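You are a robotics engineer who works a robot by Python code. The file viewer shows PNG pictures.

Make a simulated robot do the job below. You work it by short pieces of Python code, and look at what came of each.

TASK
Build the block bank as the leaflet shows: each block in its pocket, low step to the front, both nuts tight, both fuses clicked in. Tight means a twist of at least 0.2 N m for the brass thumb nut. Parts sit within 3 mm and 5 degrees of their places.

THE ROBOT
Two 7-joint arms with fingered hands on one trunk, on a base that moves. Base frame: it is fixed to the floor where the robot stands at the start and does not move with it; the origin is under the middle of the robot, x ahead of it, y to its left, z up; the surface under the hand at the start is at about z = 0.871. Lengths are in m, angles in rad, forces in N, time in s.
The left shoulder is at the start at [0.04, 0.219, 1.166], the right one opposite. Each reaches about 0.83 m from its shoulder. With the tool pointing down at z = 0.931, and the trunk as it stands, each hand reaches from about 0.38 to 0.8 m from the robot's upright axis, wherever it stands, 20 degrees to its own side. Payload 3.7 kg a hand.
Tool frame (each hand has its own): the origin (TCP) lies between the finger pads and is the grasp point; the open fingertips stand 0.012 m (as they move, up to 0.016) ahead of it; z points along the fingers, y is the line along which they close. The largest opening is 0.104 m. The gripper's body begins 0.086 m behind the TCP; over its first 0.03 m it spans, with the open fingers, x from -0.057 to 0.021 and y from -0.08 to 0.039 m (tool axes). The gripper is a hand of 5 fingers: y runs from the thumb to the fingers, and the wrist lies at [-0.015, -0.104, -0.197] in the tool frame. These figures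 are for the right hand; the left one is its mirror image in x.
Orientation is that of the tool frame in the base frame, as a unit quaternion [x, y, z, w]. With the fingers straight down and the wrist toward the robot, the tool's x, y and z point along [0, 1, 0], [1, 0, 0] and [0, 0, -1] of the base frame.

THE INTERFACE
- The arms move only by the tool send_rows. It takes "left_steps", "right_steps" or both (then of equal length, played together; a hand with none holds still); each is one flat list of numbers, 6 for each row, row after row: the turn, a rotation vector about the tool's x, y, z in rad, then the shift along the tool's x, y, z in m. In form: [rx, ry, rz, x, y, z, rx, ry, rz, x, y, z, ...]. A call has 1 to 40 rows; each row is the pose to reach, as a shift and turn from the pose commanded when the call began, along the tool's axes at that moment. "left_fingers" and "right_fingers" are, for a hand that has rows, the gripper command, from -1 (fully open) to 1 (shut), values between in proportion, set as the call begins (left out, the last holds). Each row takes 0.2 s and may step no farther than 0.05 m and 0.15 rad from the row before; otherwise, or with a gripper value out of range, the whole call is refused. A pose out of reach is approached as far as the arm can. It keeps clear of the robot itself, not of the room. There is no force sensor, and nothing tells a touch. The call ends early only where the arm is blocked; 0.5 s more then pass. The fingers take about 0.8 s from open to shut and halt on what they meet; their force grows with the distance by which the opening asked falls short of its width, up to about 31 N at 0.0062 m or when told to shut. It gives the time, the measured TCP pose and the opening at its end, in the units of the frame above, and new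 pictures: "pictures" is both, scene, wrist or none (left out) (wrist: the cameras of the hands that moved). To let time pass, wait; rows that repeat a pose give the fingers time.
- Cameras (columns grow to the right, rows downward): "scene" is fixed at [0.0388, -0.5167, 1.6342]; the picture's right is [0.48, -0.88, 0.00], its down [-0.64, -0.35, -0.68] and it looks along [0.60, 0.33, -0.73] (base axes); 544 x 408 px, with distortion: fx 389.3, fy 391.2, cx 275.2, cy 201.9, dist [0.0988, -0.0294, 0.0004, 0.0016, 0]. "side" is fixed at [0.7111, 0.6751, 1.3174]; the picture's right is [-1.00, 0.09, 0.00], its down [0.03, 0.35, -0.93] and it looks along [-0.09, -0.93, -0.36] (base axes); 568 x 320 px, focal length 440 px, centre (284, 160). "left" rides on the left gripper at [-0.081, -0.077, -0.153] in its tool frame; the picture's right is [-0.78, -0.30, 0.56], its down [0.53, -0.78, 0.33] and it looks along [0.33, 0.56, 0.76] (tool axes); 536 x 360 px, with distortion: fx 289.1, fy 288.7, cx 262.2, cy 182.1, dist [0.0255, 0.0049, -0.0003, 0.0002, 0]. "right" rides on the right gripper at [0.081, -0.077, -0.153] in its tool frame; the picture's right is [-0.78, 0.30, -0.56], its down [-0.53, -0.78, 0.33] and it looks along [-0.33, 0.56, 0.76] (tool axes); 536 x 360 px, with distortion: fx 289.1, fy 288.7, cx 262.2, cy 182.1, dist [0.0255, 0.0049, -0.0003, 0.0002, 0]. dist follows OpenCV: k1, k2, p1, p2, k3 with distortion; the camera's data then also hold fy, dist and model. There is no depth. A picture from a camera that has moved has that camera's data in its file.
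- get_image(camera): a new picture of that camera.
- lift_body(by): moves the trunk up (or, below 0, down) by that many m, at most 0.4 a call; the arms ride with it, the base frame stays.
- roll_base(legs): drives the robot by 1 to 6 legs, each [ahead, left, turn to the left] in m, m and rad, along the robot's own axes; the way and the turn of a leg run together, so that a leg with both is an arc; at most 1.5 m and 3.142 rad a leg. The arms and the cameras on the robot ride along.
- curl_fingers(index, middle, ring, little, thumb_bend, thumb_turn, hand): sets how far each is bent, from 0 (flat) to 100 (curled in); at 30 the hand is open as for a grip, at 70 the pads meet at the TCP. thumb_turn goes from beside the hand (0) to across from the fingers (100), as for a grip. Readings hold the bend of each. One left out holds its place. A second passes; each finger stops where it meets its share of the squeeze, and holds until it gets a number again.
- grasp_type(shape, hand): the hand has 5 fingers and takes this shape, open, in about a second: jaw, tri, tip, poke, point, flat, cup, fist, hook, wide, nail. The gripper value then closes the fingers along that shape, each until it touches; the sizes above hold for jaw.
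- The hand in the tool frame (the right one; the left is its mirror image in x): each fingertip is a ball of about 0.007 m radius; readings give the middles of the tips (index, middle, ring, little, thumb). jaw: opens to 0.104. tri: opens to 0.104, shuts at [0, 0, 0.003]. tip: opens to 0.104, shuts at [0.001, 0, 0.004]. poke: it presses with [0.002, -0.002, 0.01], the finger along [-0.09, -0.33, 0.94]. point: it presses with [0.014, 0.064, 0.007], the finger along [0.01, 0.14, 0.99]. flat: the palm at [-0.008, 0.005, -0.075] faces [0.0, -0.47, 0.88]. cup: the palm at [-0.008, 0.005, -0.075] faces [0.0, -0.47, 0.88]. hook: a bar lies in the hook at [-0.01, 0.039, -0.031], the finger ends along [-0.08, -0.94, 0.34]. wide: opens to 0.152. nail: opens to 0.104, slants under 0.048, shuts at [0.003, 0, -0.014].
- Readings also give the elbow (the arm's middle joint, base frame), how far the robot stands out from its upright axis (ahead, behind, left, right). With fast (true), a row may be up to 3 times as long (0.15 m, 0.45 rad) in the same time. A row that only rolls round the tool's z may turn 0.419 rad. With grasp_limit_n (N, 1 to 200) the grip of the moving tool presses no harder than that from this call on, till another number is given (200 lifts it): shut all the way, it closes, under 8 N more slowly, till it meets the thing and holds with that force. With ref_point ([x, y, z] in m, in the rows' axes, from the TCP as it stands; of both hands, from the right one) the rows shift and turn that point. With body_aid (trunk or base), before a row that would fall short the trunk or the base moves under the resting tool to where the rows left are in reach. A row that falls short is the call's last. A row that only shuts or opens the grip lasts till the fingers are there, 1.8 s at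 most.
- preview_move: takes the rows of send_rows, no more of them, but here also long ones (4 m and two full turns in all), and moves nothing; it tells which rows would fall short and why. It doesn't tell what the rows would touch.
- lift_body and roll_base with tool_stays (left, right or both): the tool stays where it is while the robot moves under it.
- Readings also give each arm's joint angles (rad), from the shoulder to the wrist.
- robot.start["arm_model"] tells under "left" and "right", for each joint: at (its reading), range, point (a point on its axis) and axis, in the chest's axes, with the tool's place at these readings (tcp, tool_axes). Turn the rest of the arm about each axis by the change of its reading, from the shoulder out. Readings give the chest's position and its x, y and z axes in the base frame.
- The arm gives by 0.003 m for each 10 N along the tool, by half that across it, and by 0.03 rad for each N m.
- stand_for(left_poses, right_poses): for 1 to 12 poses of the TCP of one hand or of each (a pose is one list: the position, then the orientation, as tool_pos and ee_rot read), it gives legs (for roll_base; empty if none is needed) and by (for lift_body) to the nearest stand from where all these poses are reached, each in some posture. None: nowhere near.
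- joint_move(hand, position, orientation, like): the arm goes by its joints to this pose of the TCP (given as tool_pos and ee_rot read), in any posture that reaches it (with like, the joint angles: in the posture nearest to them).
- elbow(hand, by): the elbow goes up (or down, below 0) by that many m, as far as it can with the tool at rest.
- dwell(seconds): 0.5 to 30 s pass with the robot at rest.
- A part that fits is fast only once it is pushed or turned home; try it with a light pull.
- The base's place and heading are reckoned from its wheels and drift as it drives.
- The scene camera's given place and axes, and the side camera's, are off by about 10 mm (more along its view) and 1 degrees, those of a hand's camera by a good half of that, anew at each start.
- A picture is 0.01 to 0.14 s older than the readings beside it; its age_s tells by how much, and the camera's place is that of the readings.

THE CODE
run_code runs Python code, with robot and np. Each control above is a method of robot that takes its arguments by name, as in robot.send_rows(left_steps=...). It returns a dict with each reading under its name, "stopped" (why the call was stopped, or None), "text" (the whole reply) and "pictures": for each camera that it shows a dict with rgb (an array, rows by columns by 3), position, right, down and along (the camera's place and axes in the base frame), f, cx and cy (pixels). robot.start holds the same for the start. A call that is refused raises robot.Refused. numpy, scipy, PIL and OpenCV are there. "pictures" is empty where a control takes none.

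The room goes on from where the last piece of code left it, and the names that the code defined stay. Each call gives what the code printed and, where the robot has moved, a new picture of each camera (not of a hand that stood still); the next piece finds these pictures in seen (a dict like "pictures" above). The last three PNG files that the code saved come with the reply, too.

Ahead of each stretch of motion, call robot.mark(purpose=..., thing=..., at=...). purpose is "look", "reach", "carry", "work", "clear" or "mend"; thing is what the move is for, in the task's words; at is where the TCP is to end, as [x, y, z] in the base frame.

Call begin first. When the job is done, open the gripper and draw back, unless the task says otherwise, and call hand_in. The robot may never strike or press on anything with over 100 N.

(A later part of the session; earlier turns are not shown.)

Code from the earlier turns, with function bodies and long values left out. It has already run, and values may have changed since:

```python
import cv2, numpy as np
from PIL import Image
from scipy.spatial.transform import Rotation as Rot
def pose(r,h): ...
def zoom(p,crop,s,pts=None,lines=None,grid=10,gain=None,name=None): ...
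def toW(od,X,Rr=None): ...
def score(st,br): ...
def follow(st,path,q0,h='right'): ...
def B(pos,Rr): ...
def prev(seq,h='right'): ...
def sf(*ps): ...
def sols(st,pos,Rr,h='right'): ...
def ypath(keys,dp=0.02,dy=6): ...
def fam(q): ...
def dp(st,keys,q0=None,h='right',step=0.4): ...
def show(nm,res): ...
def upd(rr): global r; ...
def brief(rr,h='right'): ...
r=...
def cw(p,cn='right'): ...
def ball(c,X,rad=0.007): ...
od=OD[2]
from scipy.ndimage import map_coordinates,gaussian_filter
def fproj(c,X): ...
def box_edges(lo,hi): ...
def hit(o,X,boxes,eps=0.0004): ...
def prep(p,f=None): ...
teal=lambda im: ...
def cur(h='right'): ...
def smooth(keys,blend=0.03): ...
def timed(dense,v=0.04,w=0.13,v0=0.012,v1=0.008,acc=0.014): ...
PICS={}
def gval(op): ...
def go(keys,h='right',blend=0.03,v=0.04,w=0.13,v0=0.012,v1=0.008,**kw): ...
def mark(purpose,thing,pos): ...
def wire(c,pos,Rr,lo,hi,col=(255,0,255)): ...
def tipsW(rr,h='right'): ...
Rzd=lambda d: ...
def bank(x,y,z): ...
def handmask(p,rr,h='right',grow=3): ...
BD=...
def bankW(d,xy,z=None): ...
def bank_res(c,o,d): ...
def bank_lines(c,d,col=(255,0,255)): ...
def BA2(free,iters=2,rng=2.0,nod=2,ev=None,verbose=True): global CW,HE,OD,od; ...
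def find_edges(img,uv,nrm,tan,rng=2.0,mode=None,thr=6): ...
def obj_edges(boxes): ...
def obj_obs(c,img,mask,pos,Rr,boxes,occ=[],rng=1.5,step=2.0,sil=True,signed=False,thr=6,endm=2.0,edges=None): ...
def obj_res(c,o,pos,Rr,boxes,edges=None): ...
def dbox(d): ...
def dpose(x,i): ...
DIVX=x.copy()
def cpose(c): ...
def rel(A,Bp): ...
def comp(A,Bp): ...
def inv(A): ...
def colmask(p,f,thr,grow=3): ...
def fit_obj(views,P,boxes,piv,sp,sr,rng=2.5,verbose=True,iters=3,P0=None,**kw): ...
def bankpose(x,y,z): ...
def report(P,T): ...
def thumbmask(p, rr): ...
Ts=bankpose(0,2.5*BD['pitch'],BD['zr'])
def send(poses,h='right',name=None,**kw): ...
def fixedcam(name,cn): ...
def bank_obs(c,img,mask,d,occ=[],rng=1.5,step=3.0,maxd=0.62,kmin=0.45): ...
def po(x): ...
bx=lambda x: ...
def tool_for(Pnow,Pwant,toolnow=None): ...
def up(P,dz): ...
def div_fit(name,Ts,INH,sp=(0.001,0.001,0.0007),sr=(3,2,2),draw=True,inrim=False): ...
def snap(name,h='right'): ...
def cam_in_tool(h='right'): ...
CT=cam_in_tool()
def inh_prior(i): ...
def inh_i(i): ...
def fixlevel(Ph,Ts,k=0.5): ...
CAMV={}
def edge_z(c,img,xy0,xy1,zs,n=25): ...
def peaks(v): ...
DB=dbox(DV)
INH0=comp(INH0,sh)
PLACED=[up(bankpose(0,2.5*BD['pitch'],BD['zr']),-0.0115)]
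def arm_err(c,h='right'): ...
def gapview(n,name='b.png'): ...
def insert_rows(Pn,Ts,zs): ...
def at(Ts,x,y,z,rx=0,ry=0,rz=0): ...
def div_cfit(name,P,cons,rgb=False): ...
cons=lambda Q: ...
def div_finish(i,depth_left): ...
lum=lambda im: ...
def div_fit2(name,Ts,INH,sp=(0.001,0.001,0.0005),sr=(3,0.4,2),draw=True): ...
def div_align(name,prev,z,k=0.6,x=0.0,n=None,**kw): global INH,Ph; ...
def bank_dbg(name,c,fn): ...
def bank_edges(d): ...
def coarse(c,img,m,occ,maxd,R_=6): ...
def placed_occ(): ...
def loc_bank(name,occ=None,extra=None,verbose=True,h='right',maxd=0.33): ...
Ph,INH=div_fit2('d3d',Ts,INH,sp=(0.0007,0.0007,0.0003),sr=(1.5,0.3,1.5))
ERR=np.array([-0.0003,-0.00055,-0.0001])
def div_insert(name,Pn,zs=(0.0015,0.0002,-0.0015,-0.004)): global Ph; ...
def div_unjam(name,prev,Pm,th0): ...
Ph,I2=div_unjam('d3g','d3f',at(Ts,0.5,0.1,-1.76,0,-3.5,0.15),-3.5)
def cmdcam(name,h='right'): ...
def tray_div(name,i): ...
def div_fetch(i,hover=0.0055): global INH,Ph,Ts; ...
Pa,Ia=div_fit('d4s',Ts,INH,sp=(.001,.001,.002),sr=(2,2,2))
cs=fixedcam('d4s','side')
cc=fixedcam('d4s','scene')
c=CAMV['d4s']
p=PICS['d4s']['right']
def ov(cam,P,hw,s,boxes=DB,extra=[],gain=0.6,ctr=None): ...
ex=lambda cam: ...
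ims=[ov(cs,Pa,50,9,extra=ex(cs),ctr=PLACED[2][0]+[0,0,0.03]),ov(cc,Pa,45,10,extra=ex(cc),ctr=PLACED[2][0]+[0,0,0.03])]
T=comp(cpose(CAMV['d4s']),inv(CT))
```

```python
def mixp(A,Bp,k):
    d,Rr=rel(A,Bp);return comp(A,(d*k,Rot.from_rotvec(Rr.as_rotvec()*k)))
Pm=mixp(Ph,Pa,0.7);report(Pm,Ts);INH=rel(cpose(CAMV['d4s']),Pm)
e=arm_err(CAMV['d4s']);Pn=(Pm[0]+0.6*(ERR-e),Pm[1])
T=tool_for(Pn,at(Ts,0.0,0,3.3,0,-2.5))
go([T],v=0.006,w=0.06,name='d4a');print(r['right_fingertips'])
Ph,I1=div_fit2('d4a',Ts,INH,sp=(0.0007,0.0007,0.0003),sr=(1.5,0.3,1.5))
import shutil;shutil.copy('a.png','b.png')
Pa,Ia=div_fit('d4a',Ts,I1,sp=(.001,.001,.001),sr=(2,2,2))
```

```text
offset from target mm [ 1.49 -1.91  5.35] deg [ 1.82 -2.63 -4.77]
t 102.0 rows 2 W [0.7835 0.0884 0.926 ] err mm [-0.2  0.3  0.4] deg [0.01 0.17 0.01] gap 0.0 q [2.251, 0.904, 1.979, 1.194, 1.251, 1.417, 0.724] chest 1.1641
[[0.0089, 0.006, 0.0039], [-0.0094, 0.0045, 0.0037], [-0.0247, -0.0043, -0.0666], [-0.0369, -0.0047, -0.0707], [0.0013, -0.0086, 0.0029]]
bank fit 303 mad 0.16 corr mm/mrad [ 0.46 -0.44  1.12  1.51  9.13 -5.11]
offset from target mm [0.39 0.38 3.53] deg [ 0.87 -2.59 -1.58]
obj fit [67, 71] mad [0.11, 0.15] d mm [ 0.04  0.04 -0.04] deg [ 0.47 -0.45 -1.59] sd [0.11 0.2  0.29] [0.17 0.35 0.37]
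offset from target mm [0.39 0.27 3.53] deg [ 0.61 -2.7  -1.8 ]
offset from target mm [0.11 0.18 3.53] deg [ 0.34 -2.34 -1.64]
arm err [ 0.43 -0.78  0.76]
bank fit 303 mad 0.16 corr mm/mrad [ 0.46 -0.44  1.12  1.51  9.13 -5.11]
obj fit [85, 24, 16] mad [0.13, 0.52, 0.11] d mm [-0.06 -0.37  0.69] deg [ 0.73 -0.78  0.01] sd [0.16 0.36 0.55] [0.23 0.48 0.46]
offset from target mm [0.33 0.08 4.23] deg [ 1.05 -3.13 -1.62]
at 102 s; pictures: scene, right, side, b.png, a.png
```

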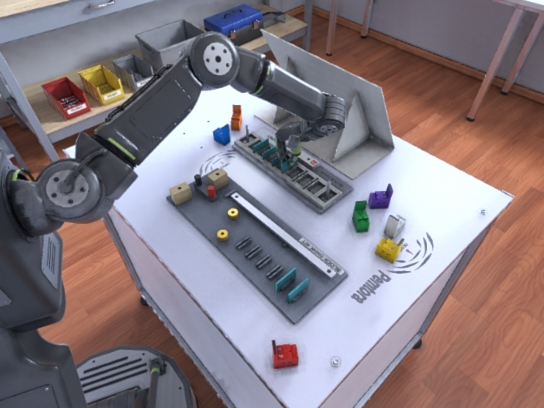

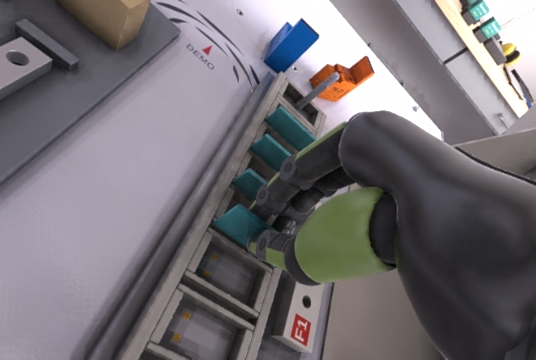

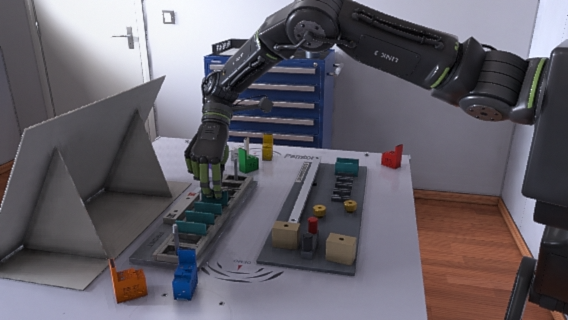

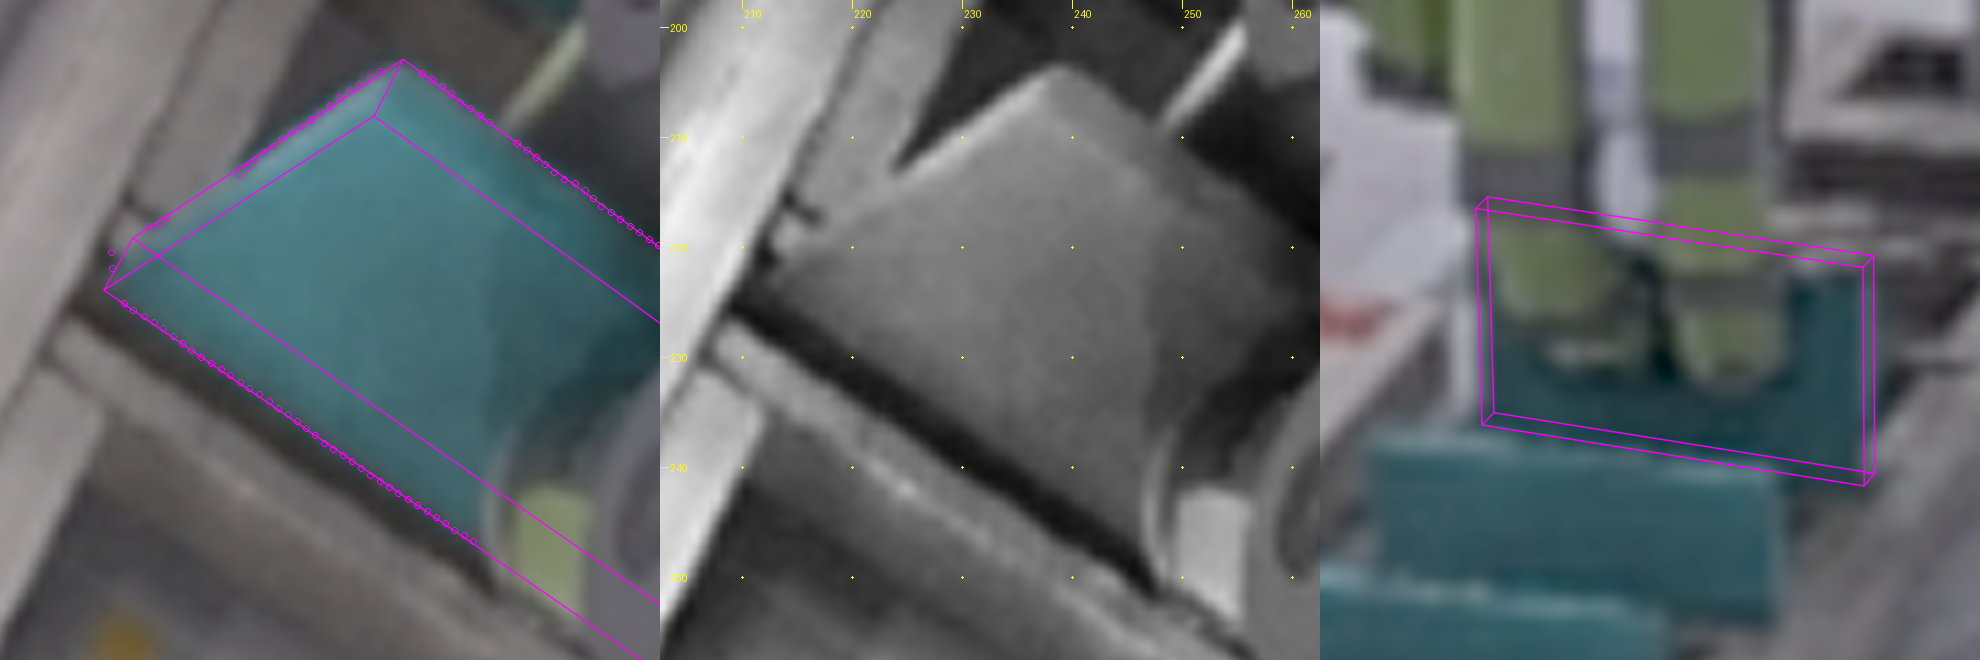

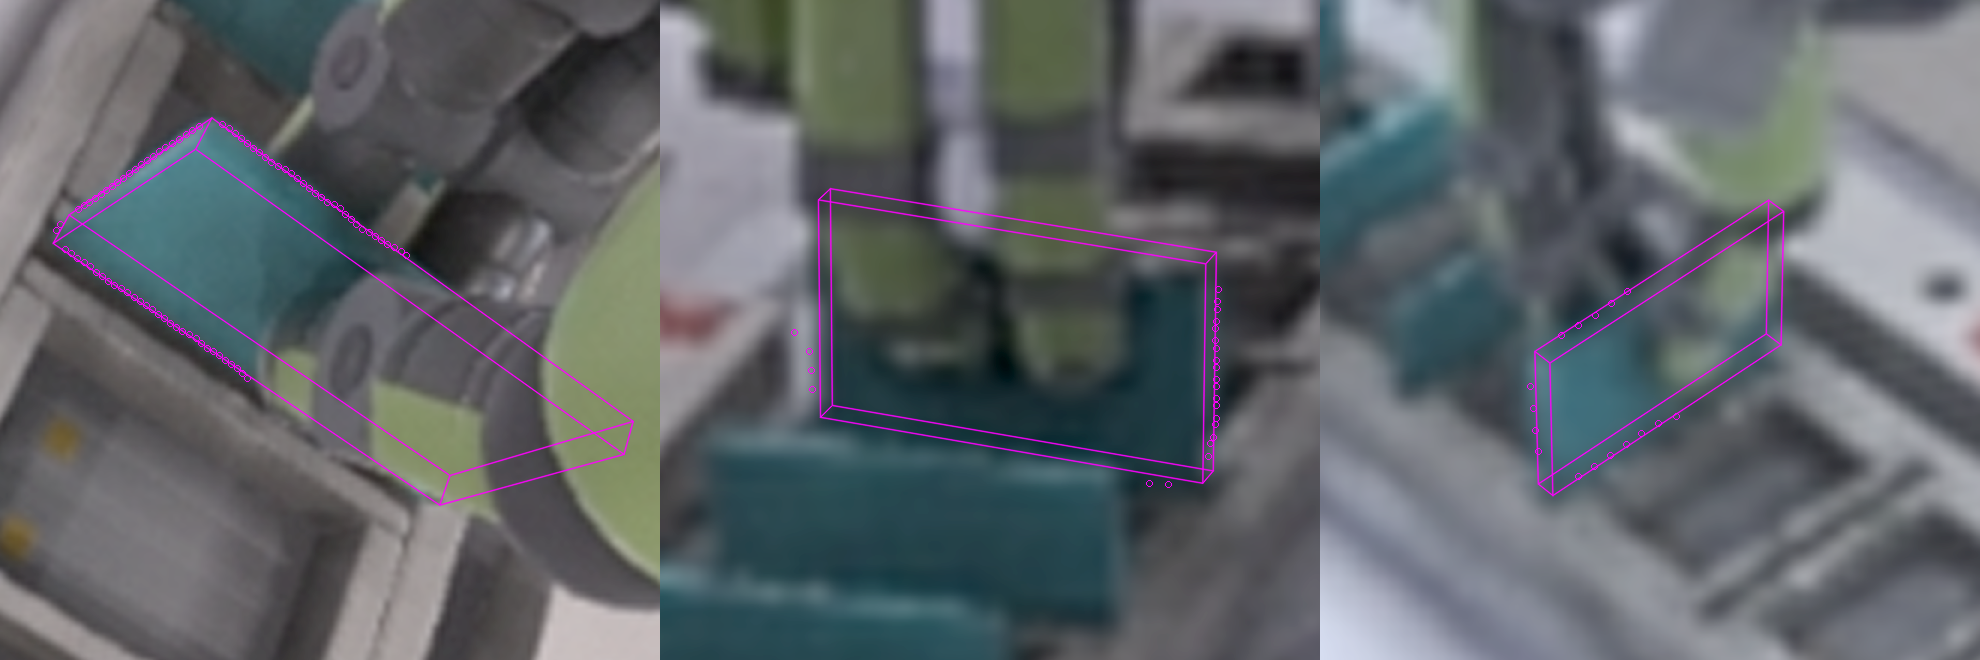

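```python
def div_in(name,prev,Pm,th0=-2.5,k=1.0,zl=-4.0):
    e=arm_err(CAMV[prev]);Pn=(Pm[0]+k*(ERR-e),Pm[1]);s=28.5*np.sin(np.radians(-th0))
    send([tool_for(Pn,w_) for w_ in[at(Ts,0.0,0,1.2+s,0,th0),at(Ts,0.0,0,0.9-s,0,th0),at(Ts,-1.0,0,0.8-s*0.8,0,th0*0.8),at(Ts,-1.1,0,-0.3-s*0.5,0,th0*0.5),at(Ts,-0.9,0,-2.5,0,th0*0.3),at(Ts,-0.8,0,zl,0,th0*0.3)]],name=name)
    c=loc_bank(name,extra=colmask(PICS[name]['right'],teal,25));CAMV[name]=c;print('arm err',np.round(arm_err(c)*1000,2),r['right_fingertips'])
    return div_fit(name,Ts,rel(cpose(CAMV[prev]),Pm),sp=(0.001,0.001,0.001),sr=(2,3,2))
Pm=comp(Ph,(np.zeros(3),Rzd(0.25)));report(Pm,Ts)
Pb,Ib=div_in('d4b','d4a',Pm,k=0.5)
```

```text
offset from target mm [0.11 0.18 3.53] deg [ 0.33 -2.34 -1.39]
t 103.5 rows 6 W [0.7851 0.0877 0.9191] err mm [ 1.2 -0.2  0.5] deg [-0.21  0.2   0.03] gap 0.0011 q [2.215, 0.927, 2.012, 1.141, 1.227, 1.435, 0.747] chest 1.1641
bank fit 300 mad 0.15 corr mm/mrad [ 0.04 -1.25  0.43 -1.38  1.35 -0.25]
arm err [ 0.36 -1.    0.85] [[0.0084, 0.0064, 0.0025], [-0.0094, 0.0045, 0.0037], [-0.0247, -0.0043, -0.0666], [-0.0369, -0.0047, -0.0707], [-0.0003, -0.0091, 0.0033]]
bank fit 300 mad 0.15 corr mm/mrad [ 0.04 -1.25  0.43 -1.38  1.35 -0.25]
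obj fit [51, 19, 11] mad [0.11, 0.54, 0.17] d mm [ 0.05 -0.47  0.41] deg [-1.49  0.21 -0.15] sd [0.16 0.39 0.73] [1.49 0.74 0.69]
offset from target mm [-0.25 -1.46 -3.04] deg [-1.68 -1.18  0.14]
at 103 s; pictures: scene, right, side, a.png
```

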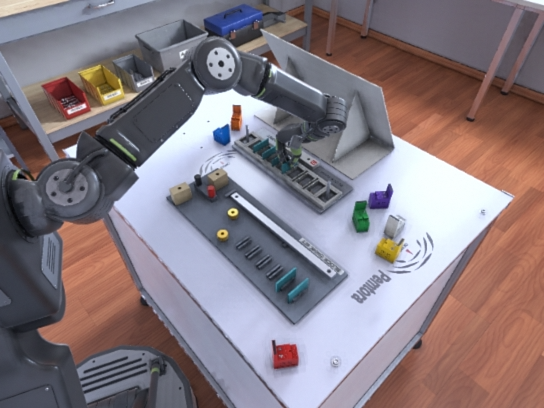

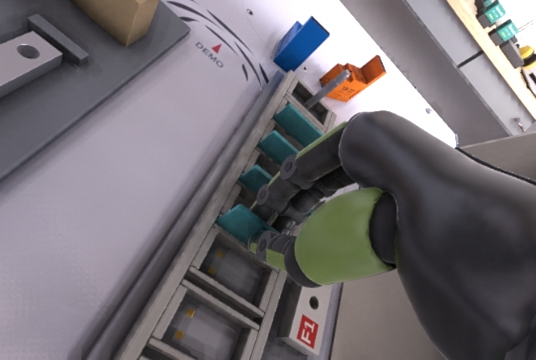

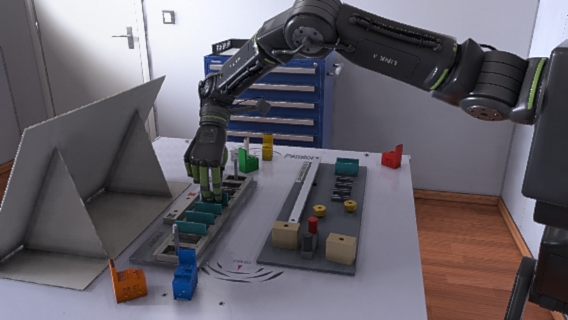

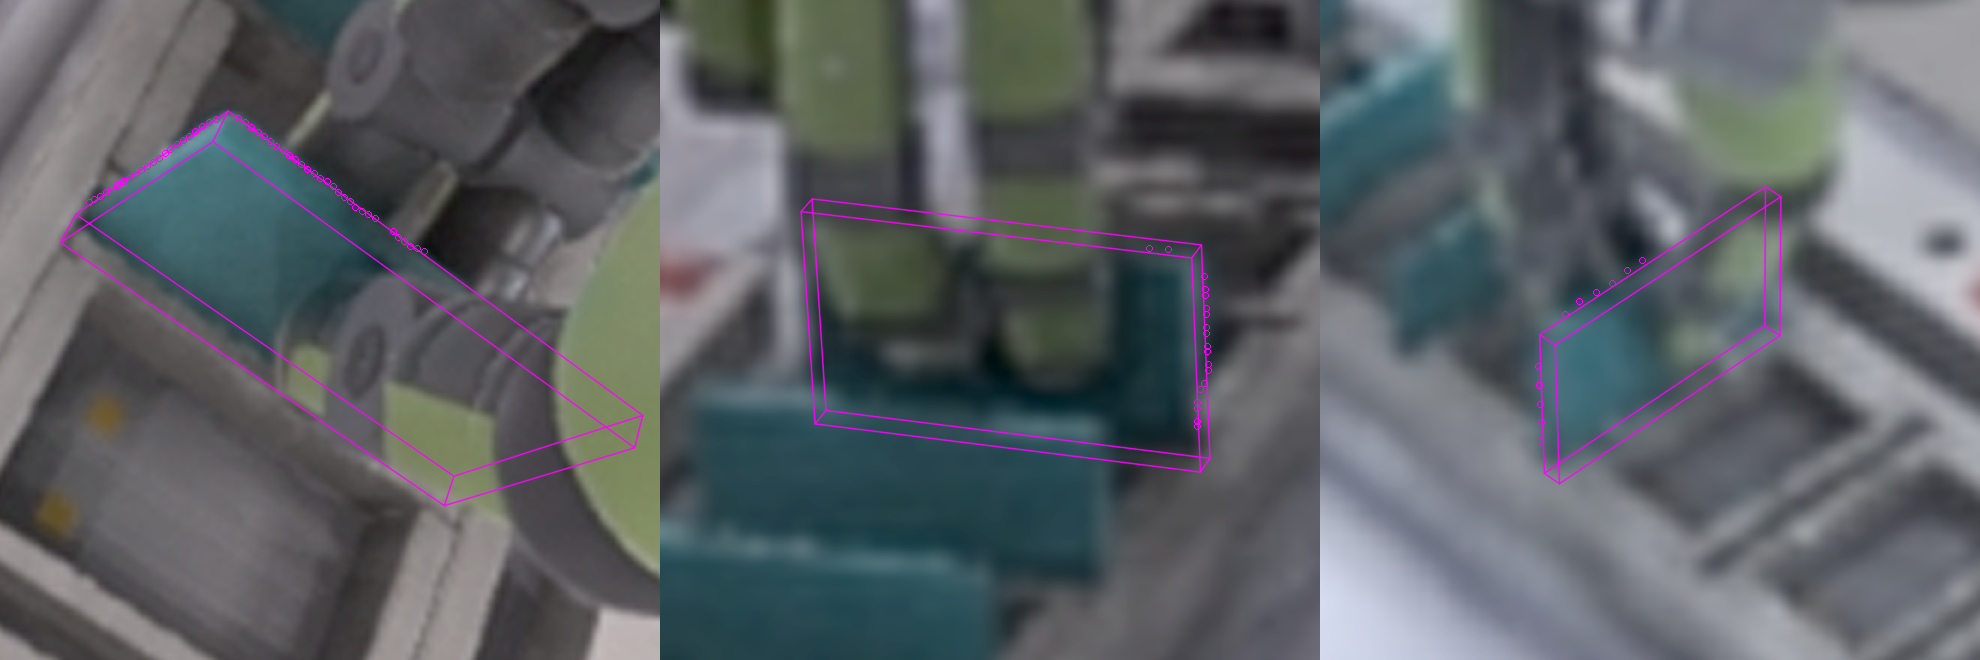

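```python
div_finish(3,0.007)
def shift(n0,n1,cn,X,hw=12):
    c0=fixedcam(n0,cn) if cn in PICS[n0] else None;c1=fixedcam(n1,cn)
    u,v=fproj(c1,np.array([X]))[0].astype(int)
    g=lambda c:gaussian_filter(lum(c['rgb'].astype(float)),0.7).astype(np.float32)
    A=g(c0)[v-hw:v+hw,u-hw:u+hw];Bm=g(c1)
    M=np.array([[1,0,u-hw],[0,1,v-hw]],np.float32)
    cc_,M=cv2.findTransformECC(A,Bm,M,cv2.MOTION_TRANSLATION,(3,100,1e-6),None,1)
    d=M[:,2]-[u-hw,v-hw]
    J=np.array([(fproj(c1,np.array([X+e*0.001]))[0]-fproj(c1,np.array([X]))[0]) for e in np.eye(3)[:2]]).T
    return np.round(d,2),np.round(np.linalg.solve(J,d),2),round(cc_,3)
print([(n,list(PICS[n].keys())) for n in ['d1h','d1s','d2s']])
for nm,X in [('div5/6',np.array([0.531,-0.176,0.895])),('eb2',np.array([0.513,0.211,0.90])),('nut2',np.array([0.509,0.033,0.89])),('barR',np.array([0.612,-0.208,0.9])),('green',np.array([0.789,-0.16,0.9])),('red',np.array([0.42,-0.272,0.9]))]:
    for n0,n1 in [('d1s','d2s'),('d1s','d3s'),('d1s','d4b')]:
        try:print(nm,n1,shift(n0,n1,'scene',X,14))
        except Exception as e:print(nm,n1,'x')
```

```text
t 104.1 rows 2 W [0.7842 0.0886 0.9122] err mm [0.3 0.7 0.6] deg [-0.21  0.2   0.03] gap 0.0011 q [2.203, 0.937, 2.03, 1.138, 1.227, 1.426, 0.742] chest 1.1641
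t 105.4 rows 1 W [0.7841 0.0886 0.9124] err mm [0.2 0.6 0.8] deg [-0.19  0.09  0.03] gap 0.0143 q [2.203, 0.937, 2.028, 1.138, 1.227, 1.426, 0.742] chest 1.1641
[('d1h', ['scene', 'right', 'r', 'cmd', 'od']), ('d1s', ['scene', 'right', 'r', 'cmd', 'od', 'side']), ('d2s', ['scene', 'right', 'r', 'cmd', 'od', 'side'])]
div5/6 d2s (array([0.58, 0.38]), array([ 0.25, -1.49]), 0.964)
div5/6 d3s (array([0.53, 0.41]), array([ 0.11, -1.47]), 0.966)
div5/6 d4b (array([0.43, 0.41]), array([-0.03, -1.32]), 0.943)
eb2 d2s (array([0.09, 0.4 ]), array([-0.65, -1.37]), 0.999)
eb2 d3s (array([0.09, 0.41]), array([-0.66, -1.39]), 0.999)
eb2 d4b (array([0.09, 0.4 ]), array([-0.64, -1.36]), 0.998)
nut2 d2s (array([0.48, 0.46]), array([-0.04, -1.88]), 0.985)
nut2 d3s (array([0.45, 0.48]), array([-0.13, -1.88]), 0.984)
nut2 d4b (array([0.47, 0.5 ]), array([-0.12, -1.94]), 0.984)
barR d2s (array([0.51, 0.24]), array([ 0.34, -1.16]), 0.997)
barR d3s (array([0.52, 0.22]), array([ 0.39, -1.13]), 0.996)
barR d4b (array([0.55, 0.23]), array([ 0.43, -1.19]), 0.995)
green d2s (array([-0.,  0.]), array([-0.02, -0.  ]), 1.0)
green d3s (array([-0.01,  0.01]), array([-0.05, -0.01]), 1.0)
green d4b (array([-0.  ,  0.03]), array([-0.07, -0.05]), 1.0)
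red d2s (array([ 0.02, -0.01]), array([ 0.04, -0.  ]), 1.0)
red d3s (array([0.05, 0.01]), array([ 0.05, -0.07]), 1.0)
red d4b (array([0.05, 0.  ]), array([ 0.07, -0.07]), 0.999)
at 105 s; pictures: scene, right, side
```

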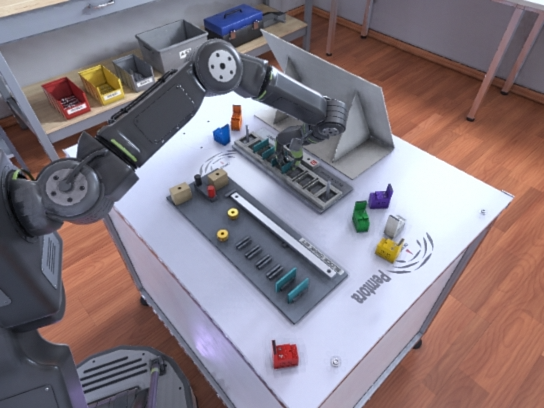

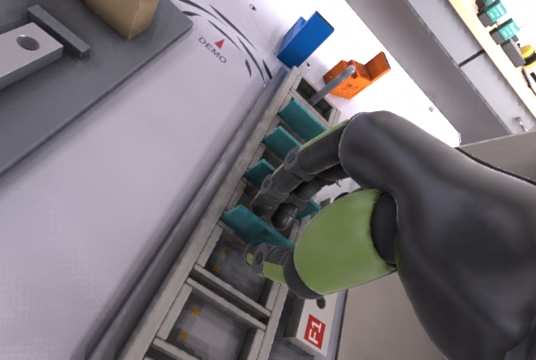

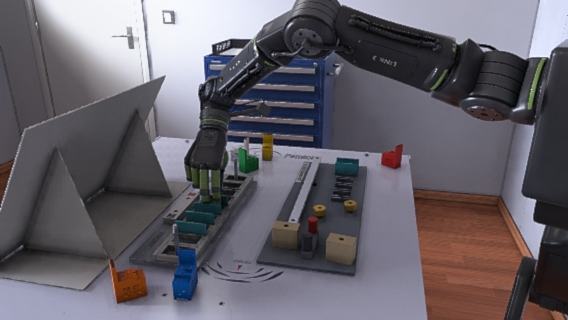

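```python
DIVX=DIVX.copy();DIVX[3+4*4+1]-=0.001;DIVX[3+4*5+1]-=0.001
div_fetch(4)
shutil.copy('a.png','b.png')
Pa,Ia=div_fit('d5s',Ts,INH,sp=(.001,.001,.0015),sr=(2,2,2))
T=comp(cpose(CAMV['d5s']),inv(CT));print('in tool',rel(T,Pa)[0]*1000,rel(T,Ph)[0]*1000)
for n in ['d5g0','d5g1']:print(n,PICS[n]['cmd'][0],toW(od,*pose(PICS[n]['r'],'right'))[0])
```

```text
t 108.7 rows 14 W [ 0.5292 -0.1608  0.9058] err mm [-1.8 -1.7 -1. ] deg [ 0.24 -0.08 -0.  ] gap 0.0143 q [2.581, 1.208, 1.122, 1.705, 1.182, 1.665, -0.164] chest 1.1648
obj fit [60] mad [0.1] d mm [ 2.04 -0.36 -0.02] deg [ 0.86 -0.02 -0.09] sd [0.16 0.19 0.3 ] [0.39 0.19 0.28]
t 110.2 rows 1 W [ 0.5291 -0.1605  0.906 ] err mm [-1.9 -1.4 -0.8] deg [ 0.13 -0.1  -0.  ] gap 0.0012 q [2.581, 1.206, 1.122, 1.707, 1.182, 1.665, -0.164] chest 1.1648
[[0.0091, 0.0049, 0.0044], [-0.0086, 0.006, 0.0029], [-0.0247, -0.0074, -0.0606], [-0.0367, -0.0061, -0.0677], [0.0002, -0.0092, 0.0017]]
vs first [1.5859 1.3471 0.0124]
t 113.3 rows 13 W [0.7831 0.0472 0.9279] err mm [0.3 1.2 1.4] deg [-0.02  0.16 -0.11] gap 0.0014 q [2.327, 0.977, 1.878, 1.192, 1.278, 1.445, 0.709] chest 1.1648
[[0.0091, 0.0049, 0.0044], [-0.0086, 0.006, 0.0029], [-0.024, -0.0041, -0.0661], [-0.0371, -0.0051, -0.0713], [0.0002, -0.0092, 0.0017]]
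bank fit 287 mad 0.16 corr mm/mrad [-0.23 -1.3   0.34  1.5   0.88 -0.6 ]
offset from target mm [0.92 1.18 6.81] deg [ 1.57 -2.46  1.3 ]
obj fit [75, 80] mad [0.09, 0.1] d mm [ 0.1  -0.13 -0.01] deg [1.35 0.04 1.25] sd [0.18 0.3  0.47] [0.18 0.28 0.28]
offset from target mm [0.88 1.1  6.81] deg [ 1.39 -2.44  1.18]
offset from target mm [0.82 1.01 6.81] deg [ 1.21 -2.42  1.02]
arm err [0.21 0.13 1.2 ]
bank fit 287 mad 0.16 corr mm/mrad [-0.23 -1.3   0.34  1.5   0.88 -0.6 ]
obj fit [90, 32, 14] mad [0.08, 0.29, 0.1] d mm [-0.68 -1.18  2.05] deg [ 0.88 -0.3   0.16] sd [0.13 0.2  0.31] [0.19 0.41 0.35]
offset from target mm [0.18 0.11 8.82] deg [ 2.09 -2.72  1.19]
in tool [-2.3624 -0.9164 24.3345] [-2.8976 -0.1665 26.431 ]
d5g0 [ 0.531  -0.1591  0.9068] [ 0.5292 -0.1608  0.9058]
d5g1 [ 0.531  -0.1591  0.9068] [ 0.5291 -0.1605  0.906 ]
at 113 s; pictures: scene, right, side, b.png, a.png
```

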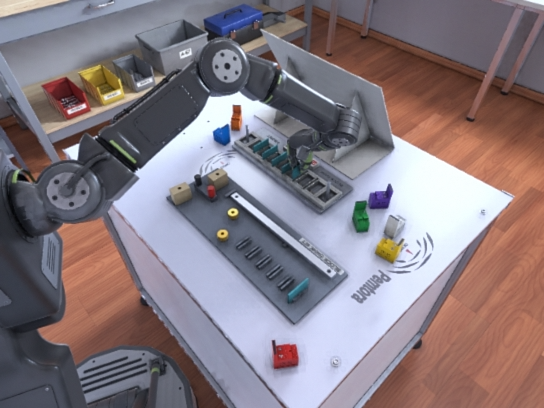

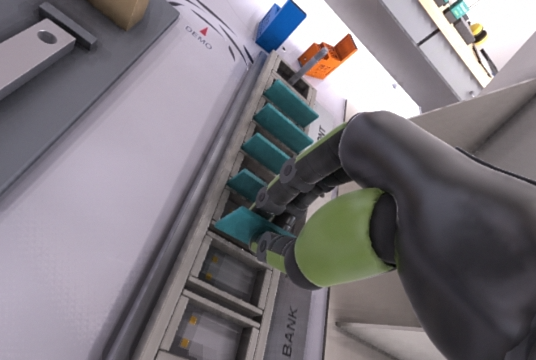

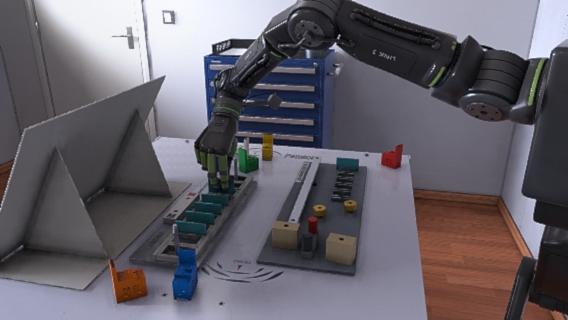

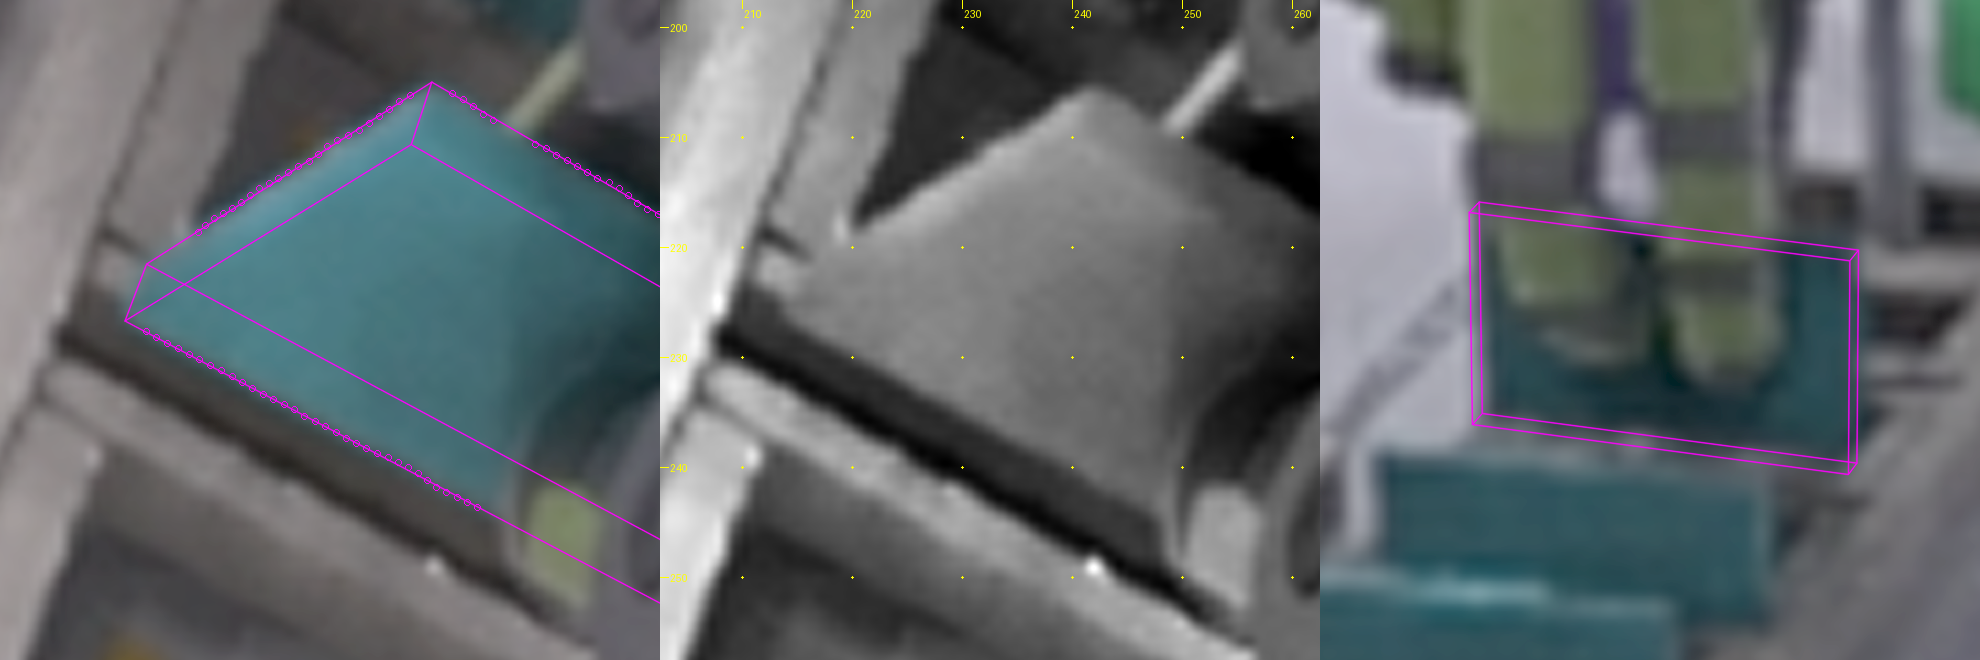

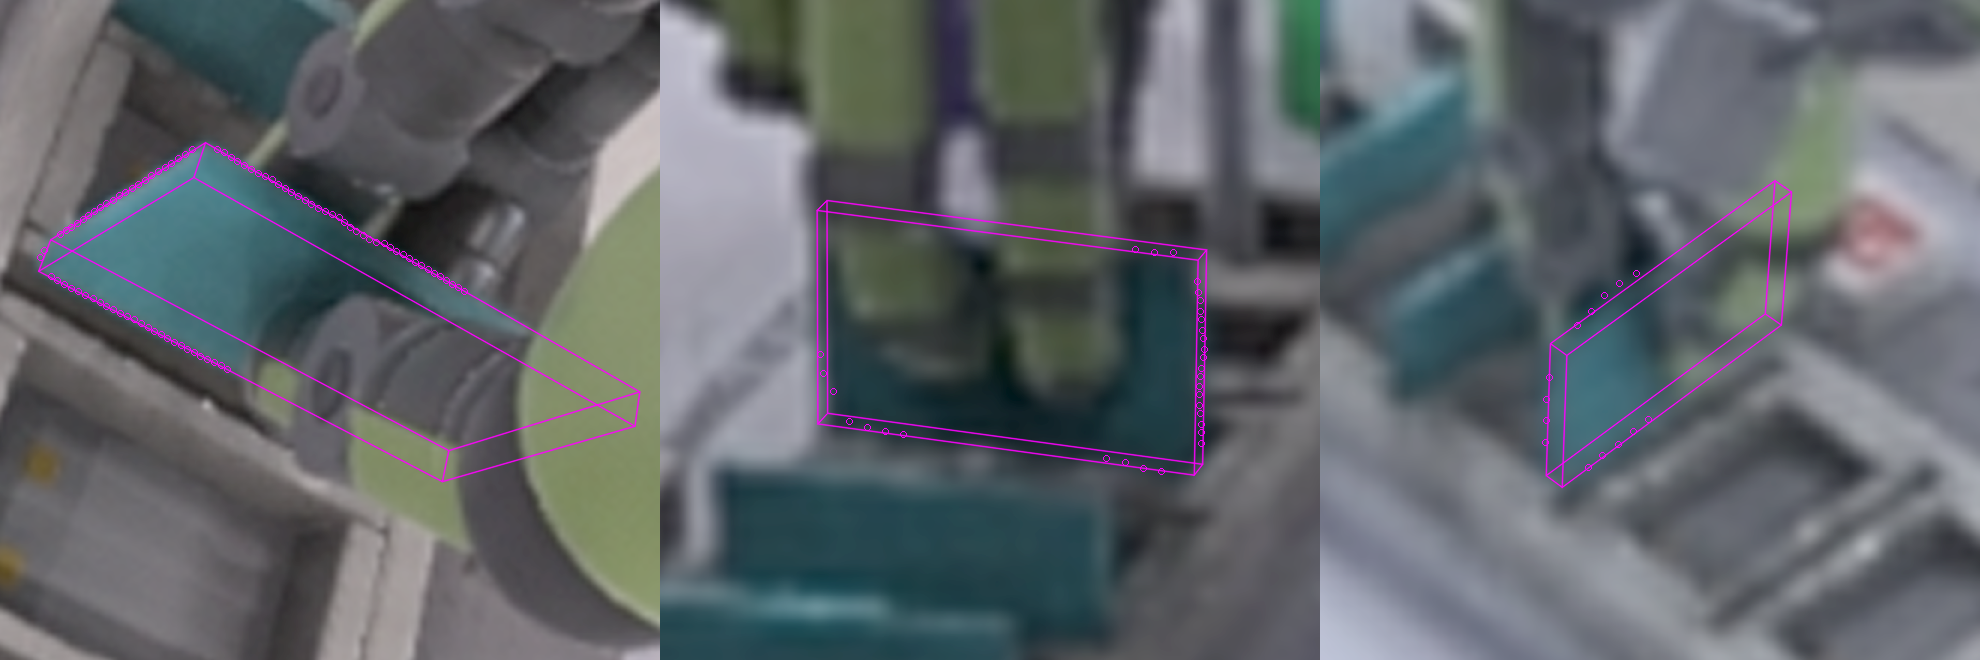

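```python
def div_hover(name,prev,Pm,z=3.2,k=0.6):
    global Ph,INH,Pa
    INH=rel(cpose(CAMV[prev]),Pm)
    e=arm_err(CAMV[prev]);Pn=(Pm[0]+k*(ERR-e),Pm[1])
    T=tool_for(Pn,at(Ts,0.0,0,z,0,-2.5))
    go([T],v=0.006,w=0.06,name=name);print(r['right_fingertips'])
    Ph,I1=div_fit2(name,Ts,INH,sp=(0.0007,0.0007,0.0003),sr=(1.5,0.3,1.5))
    shutil.copy('a.png','b.png')
    Pa,Ia=div_fit(name,Ts,I1,sp=(.001,.001,.001),sr=(2,2,2))
Pm=mixp(Ph,Pa,0.55);report(Pm,Ts)
div_hover('d5a','d5s',Pm)
```

```text
offset from target mm [0.47 0.51 7.91] deg [ 1.7  -2.58  1.12]
t 113.9 rows 1 W [0.7807 0.0479 0.9242] err mm [-2.   1.2  1.6] deg [ 0.18  0.02 -0.03] gap 0.0014 q [2.314, 0.958, 1.885, 1.22, 1.285, 1.414, 0.71] chest 1.1648
[[0.0091, 0.0049, 0.0044], [-0.0086, 0.006, 0.0029], [-0.024, -0.0041, -0.0661], [-0.0371, -0.0051, -0.0713], [0.0002, -0.0092, 0.0017]]
bank fit 273 mad 0.18 corr mm/mrad [-1.15  0.48 -0.28  0.23  1.31  1.02]
offset from target mm [-0.84  0.33  4.19] deg [ 0.23 -2.48  0.35]
obj fit [79, 79] mad [0.09, 0.13] d mm [-0.02  0.01  0.  ] deg [0.02 0.07 0.04] sd [0.12 0.18 0.29] [0.15 0.23 0.26]
offset from target mm [-0.9   0.21  4.19] deg [ 0.1  -2.43  0.16]
offset from target mm [-0.94  0.1   4.19] deg [-0.07 -2.4  -0.06]
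arm err [-0.95 -0.1   1.42]
bank fit 273 mad 0.18 corr mm/mrad [-1.15  0.48 -0.28  0.23  1.31  1.02]
obj fit [90, 20, 14] mad [0.13, 0.34, 0.16] d mm [-0.63 -0.91  1.78] deg [ 0.78 -0.23  0.45] sd [0.2  0.36 0.59] [0.23 0.49 0.4 ]
offset from target mm [-1.56 -0.51  5.95] deg [ 0.7  -2.63  0.41]
at 114 s; pictures: scene, right, side, b.png, a.png
```

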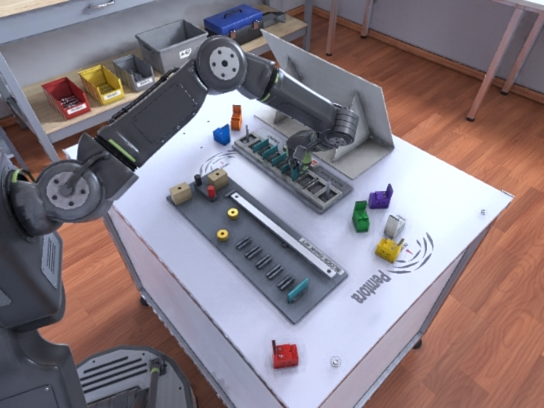

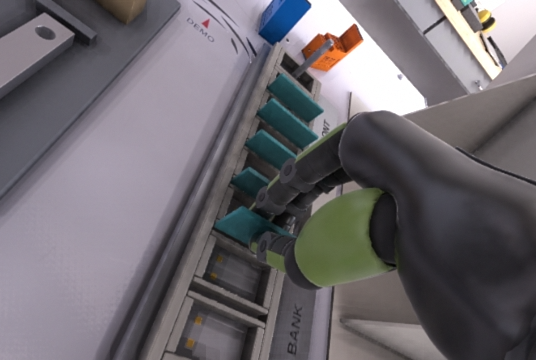

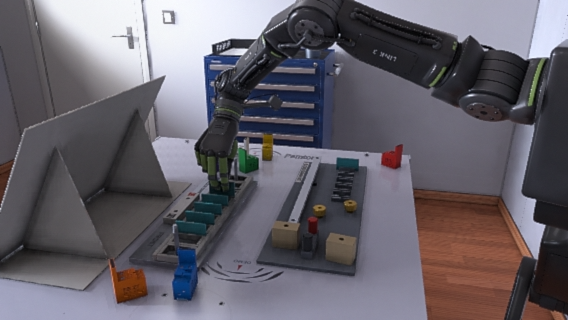

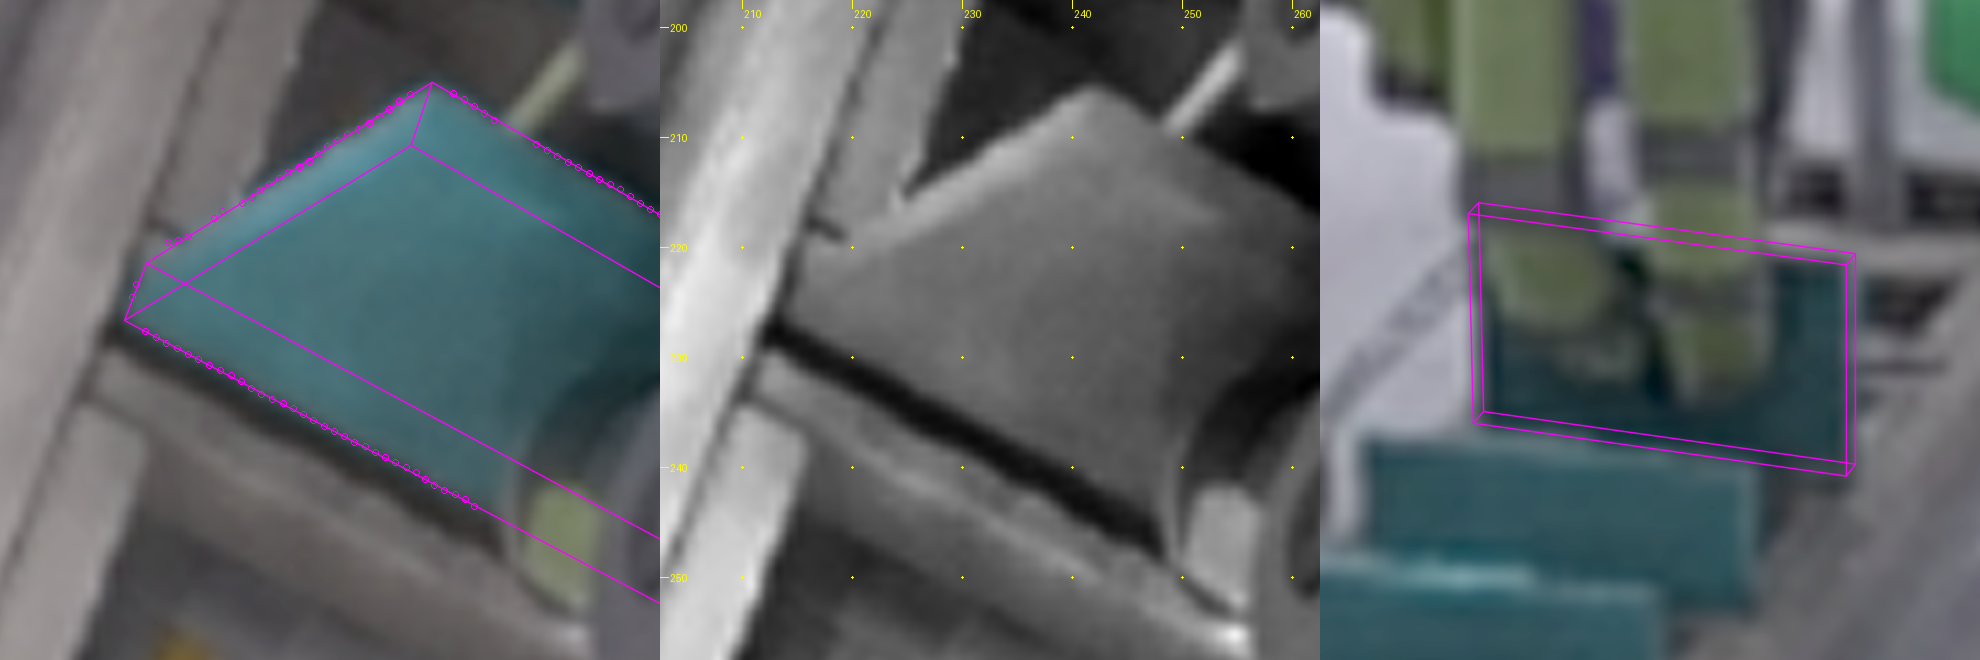

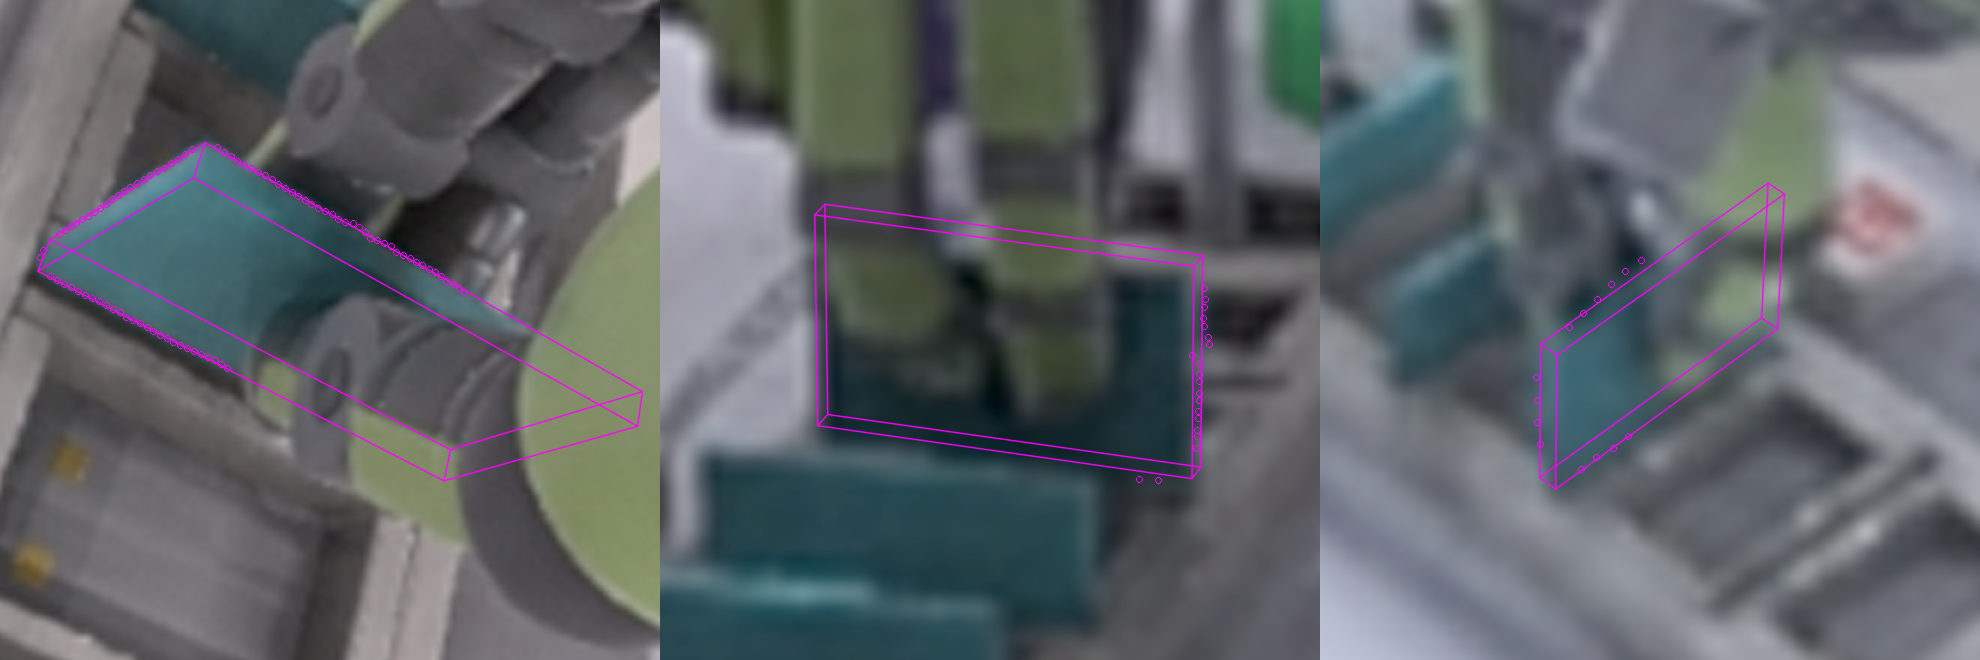

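```python
Pm=mixp(Ph,Pa,0.2);report(Pm,Ts)
Pb,Ib=div_in('d5b','d5a',Pm,k=0.5)
```

```text
offset from target mm [-1.07 -0.02  4.54] deg [ 0.08 -2.45  0.04]
t 115.3 rows 6 W [0.7829 0.046  0.9158] err mm [-0.4 -1.   0.9] deg [ 0.06 -0.2   0.03] gap 0.0 q [2.285, 0.983, 1.918, 1.18, 1.269, 1.414, 0.742] chest 1.1648
bank fit 259 mad 0.18 corr mm/mrad [-0.48 -0.59  0.39  1.25  0.96 -0.03]
arm err [-0.24 -0.27  1.39] [[0.0093, 0.0037, 0.0038], [-0.0086, 0.006, 0.0029], [-0.024, -0.0041, -0.0661], [-0.0371, -0.0051, -0.0713], [0.0014, -0.0092, 0.0024]]
bank fit 259 mad 0.18 corr mm/mrad [-0.48 -0.59  0.39  1.25  0.96 -0.03]
obj fit [60, 9, 11] mad [0.12, 0.06, 0.14] d mm [-0.62 -0.56 -0.11] deg [-0.55 -0.7   0.74] sd [0.24 0.31 0.62] [1.38 0.95 0.66]
offset from target mm [-0.61 -0.76 -3.38] deg [-0.66 -1.82  0.76]
at 115 s; pictures: scene, right, side, a.png
```

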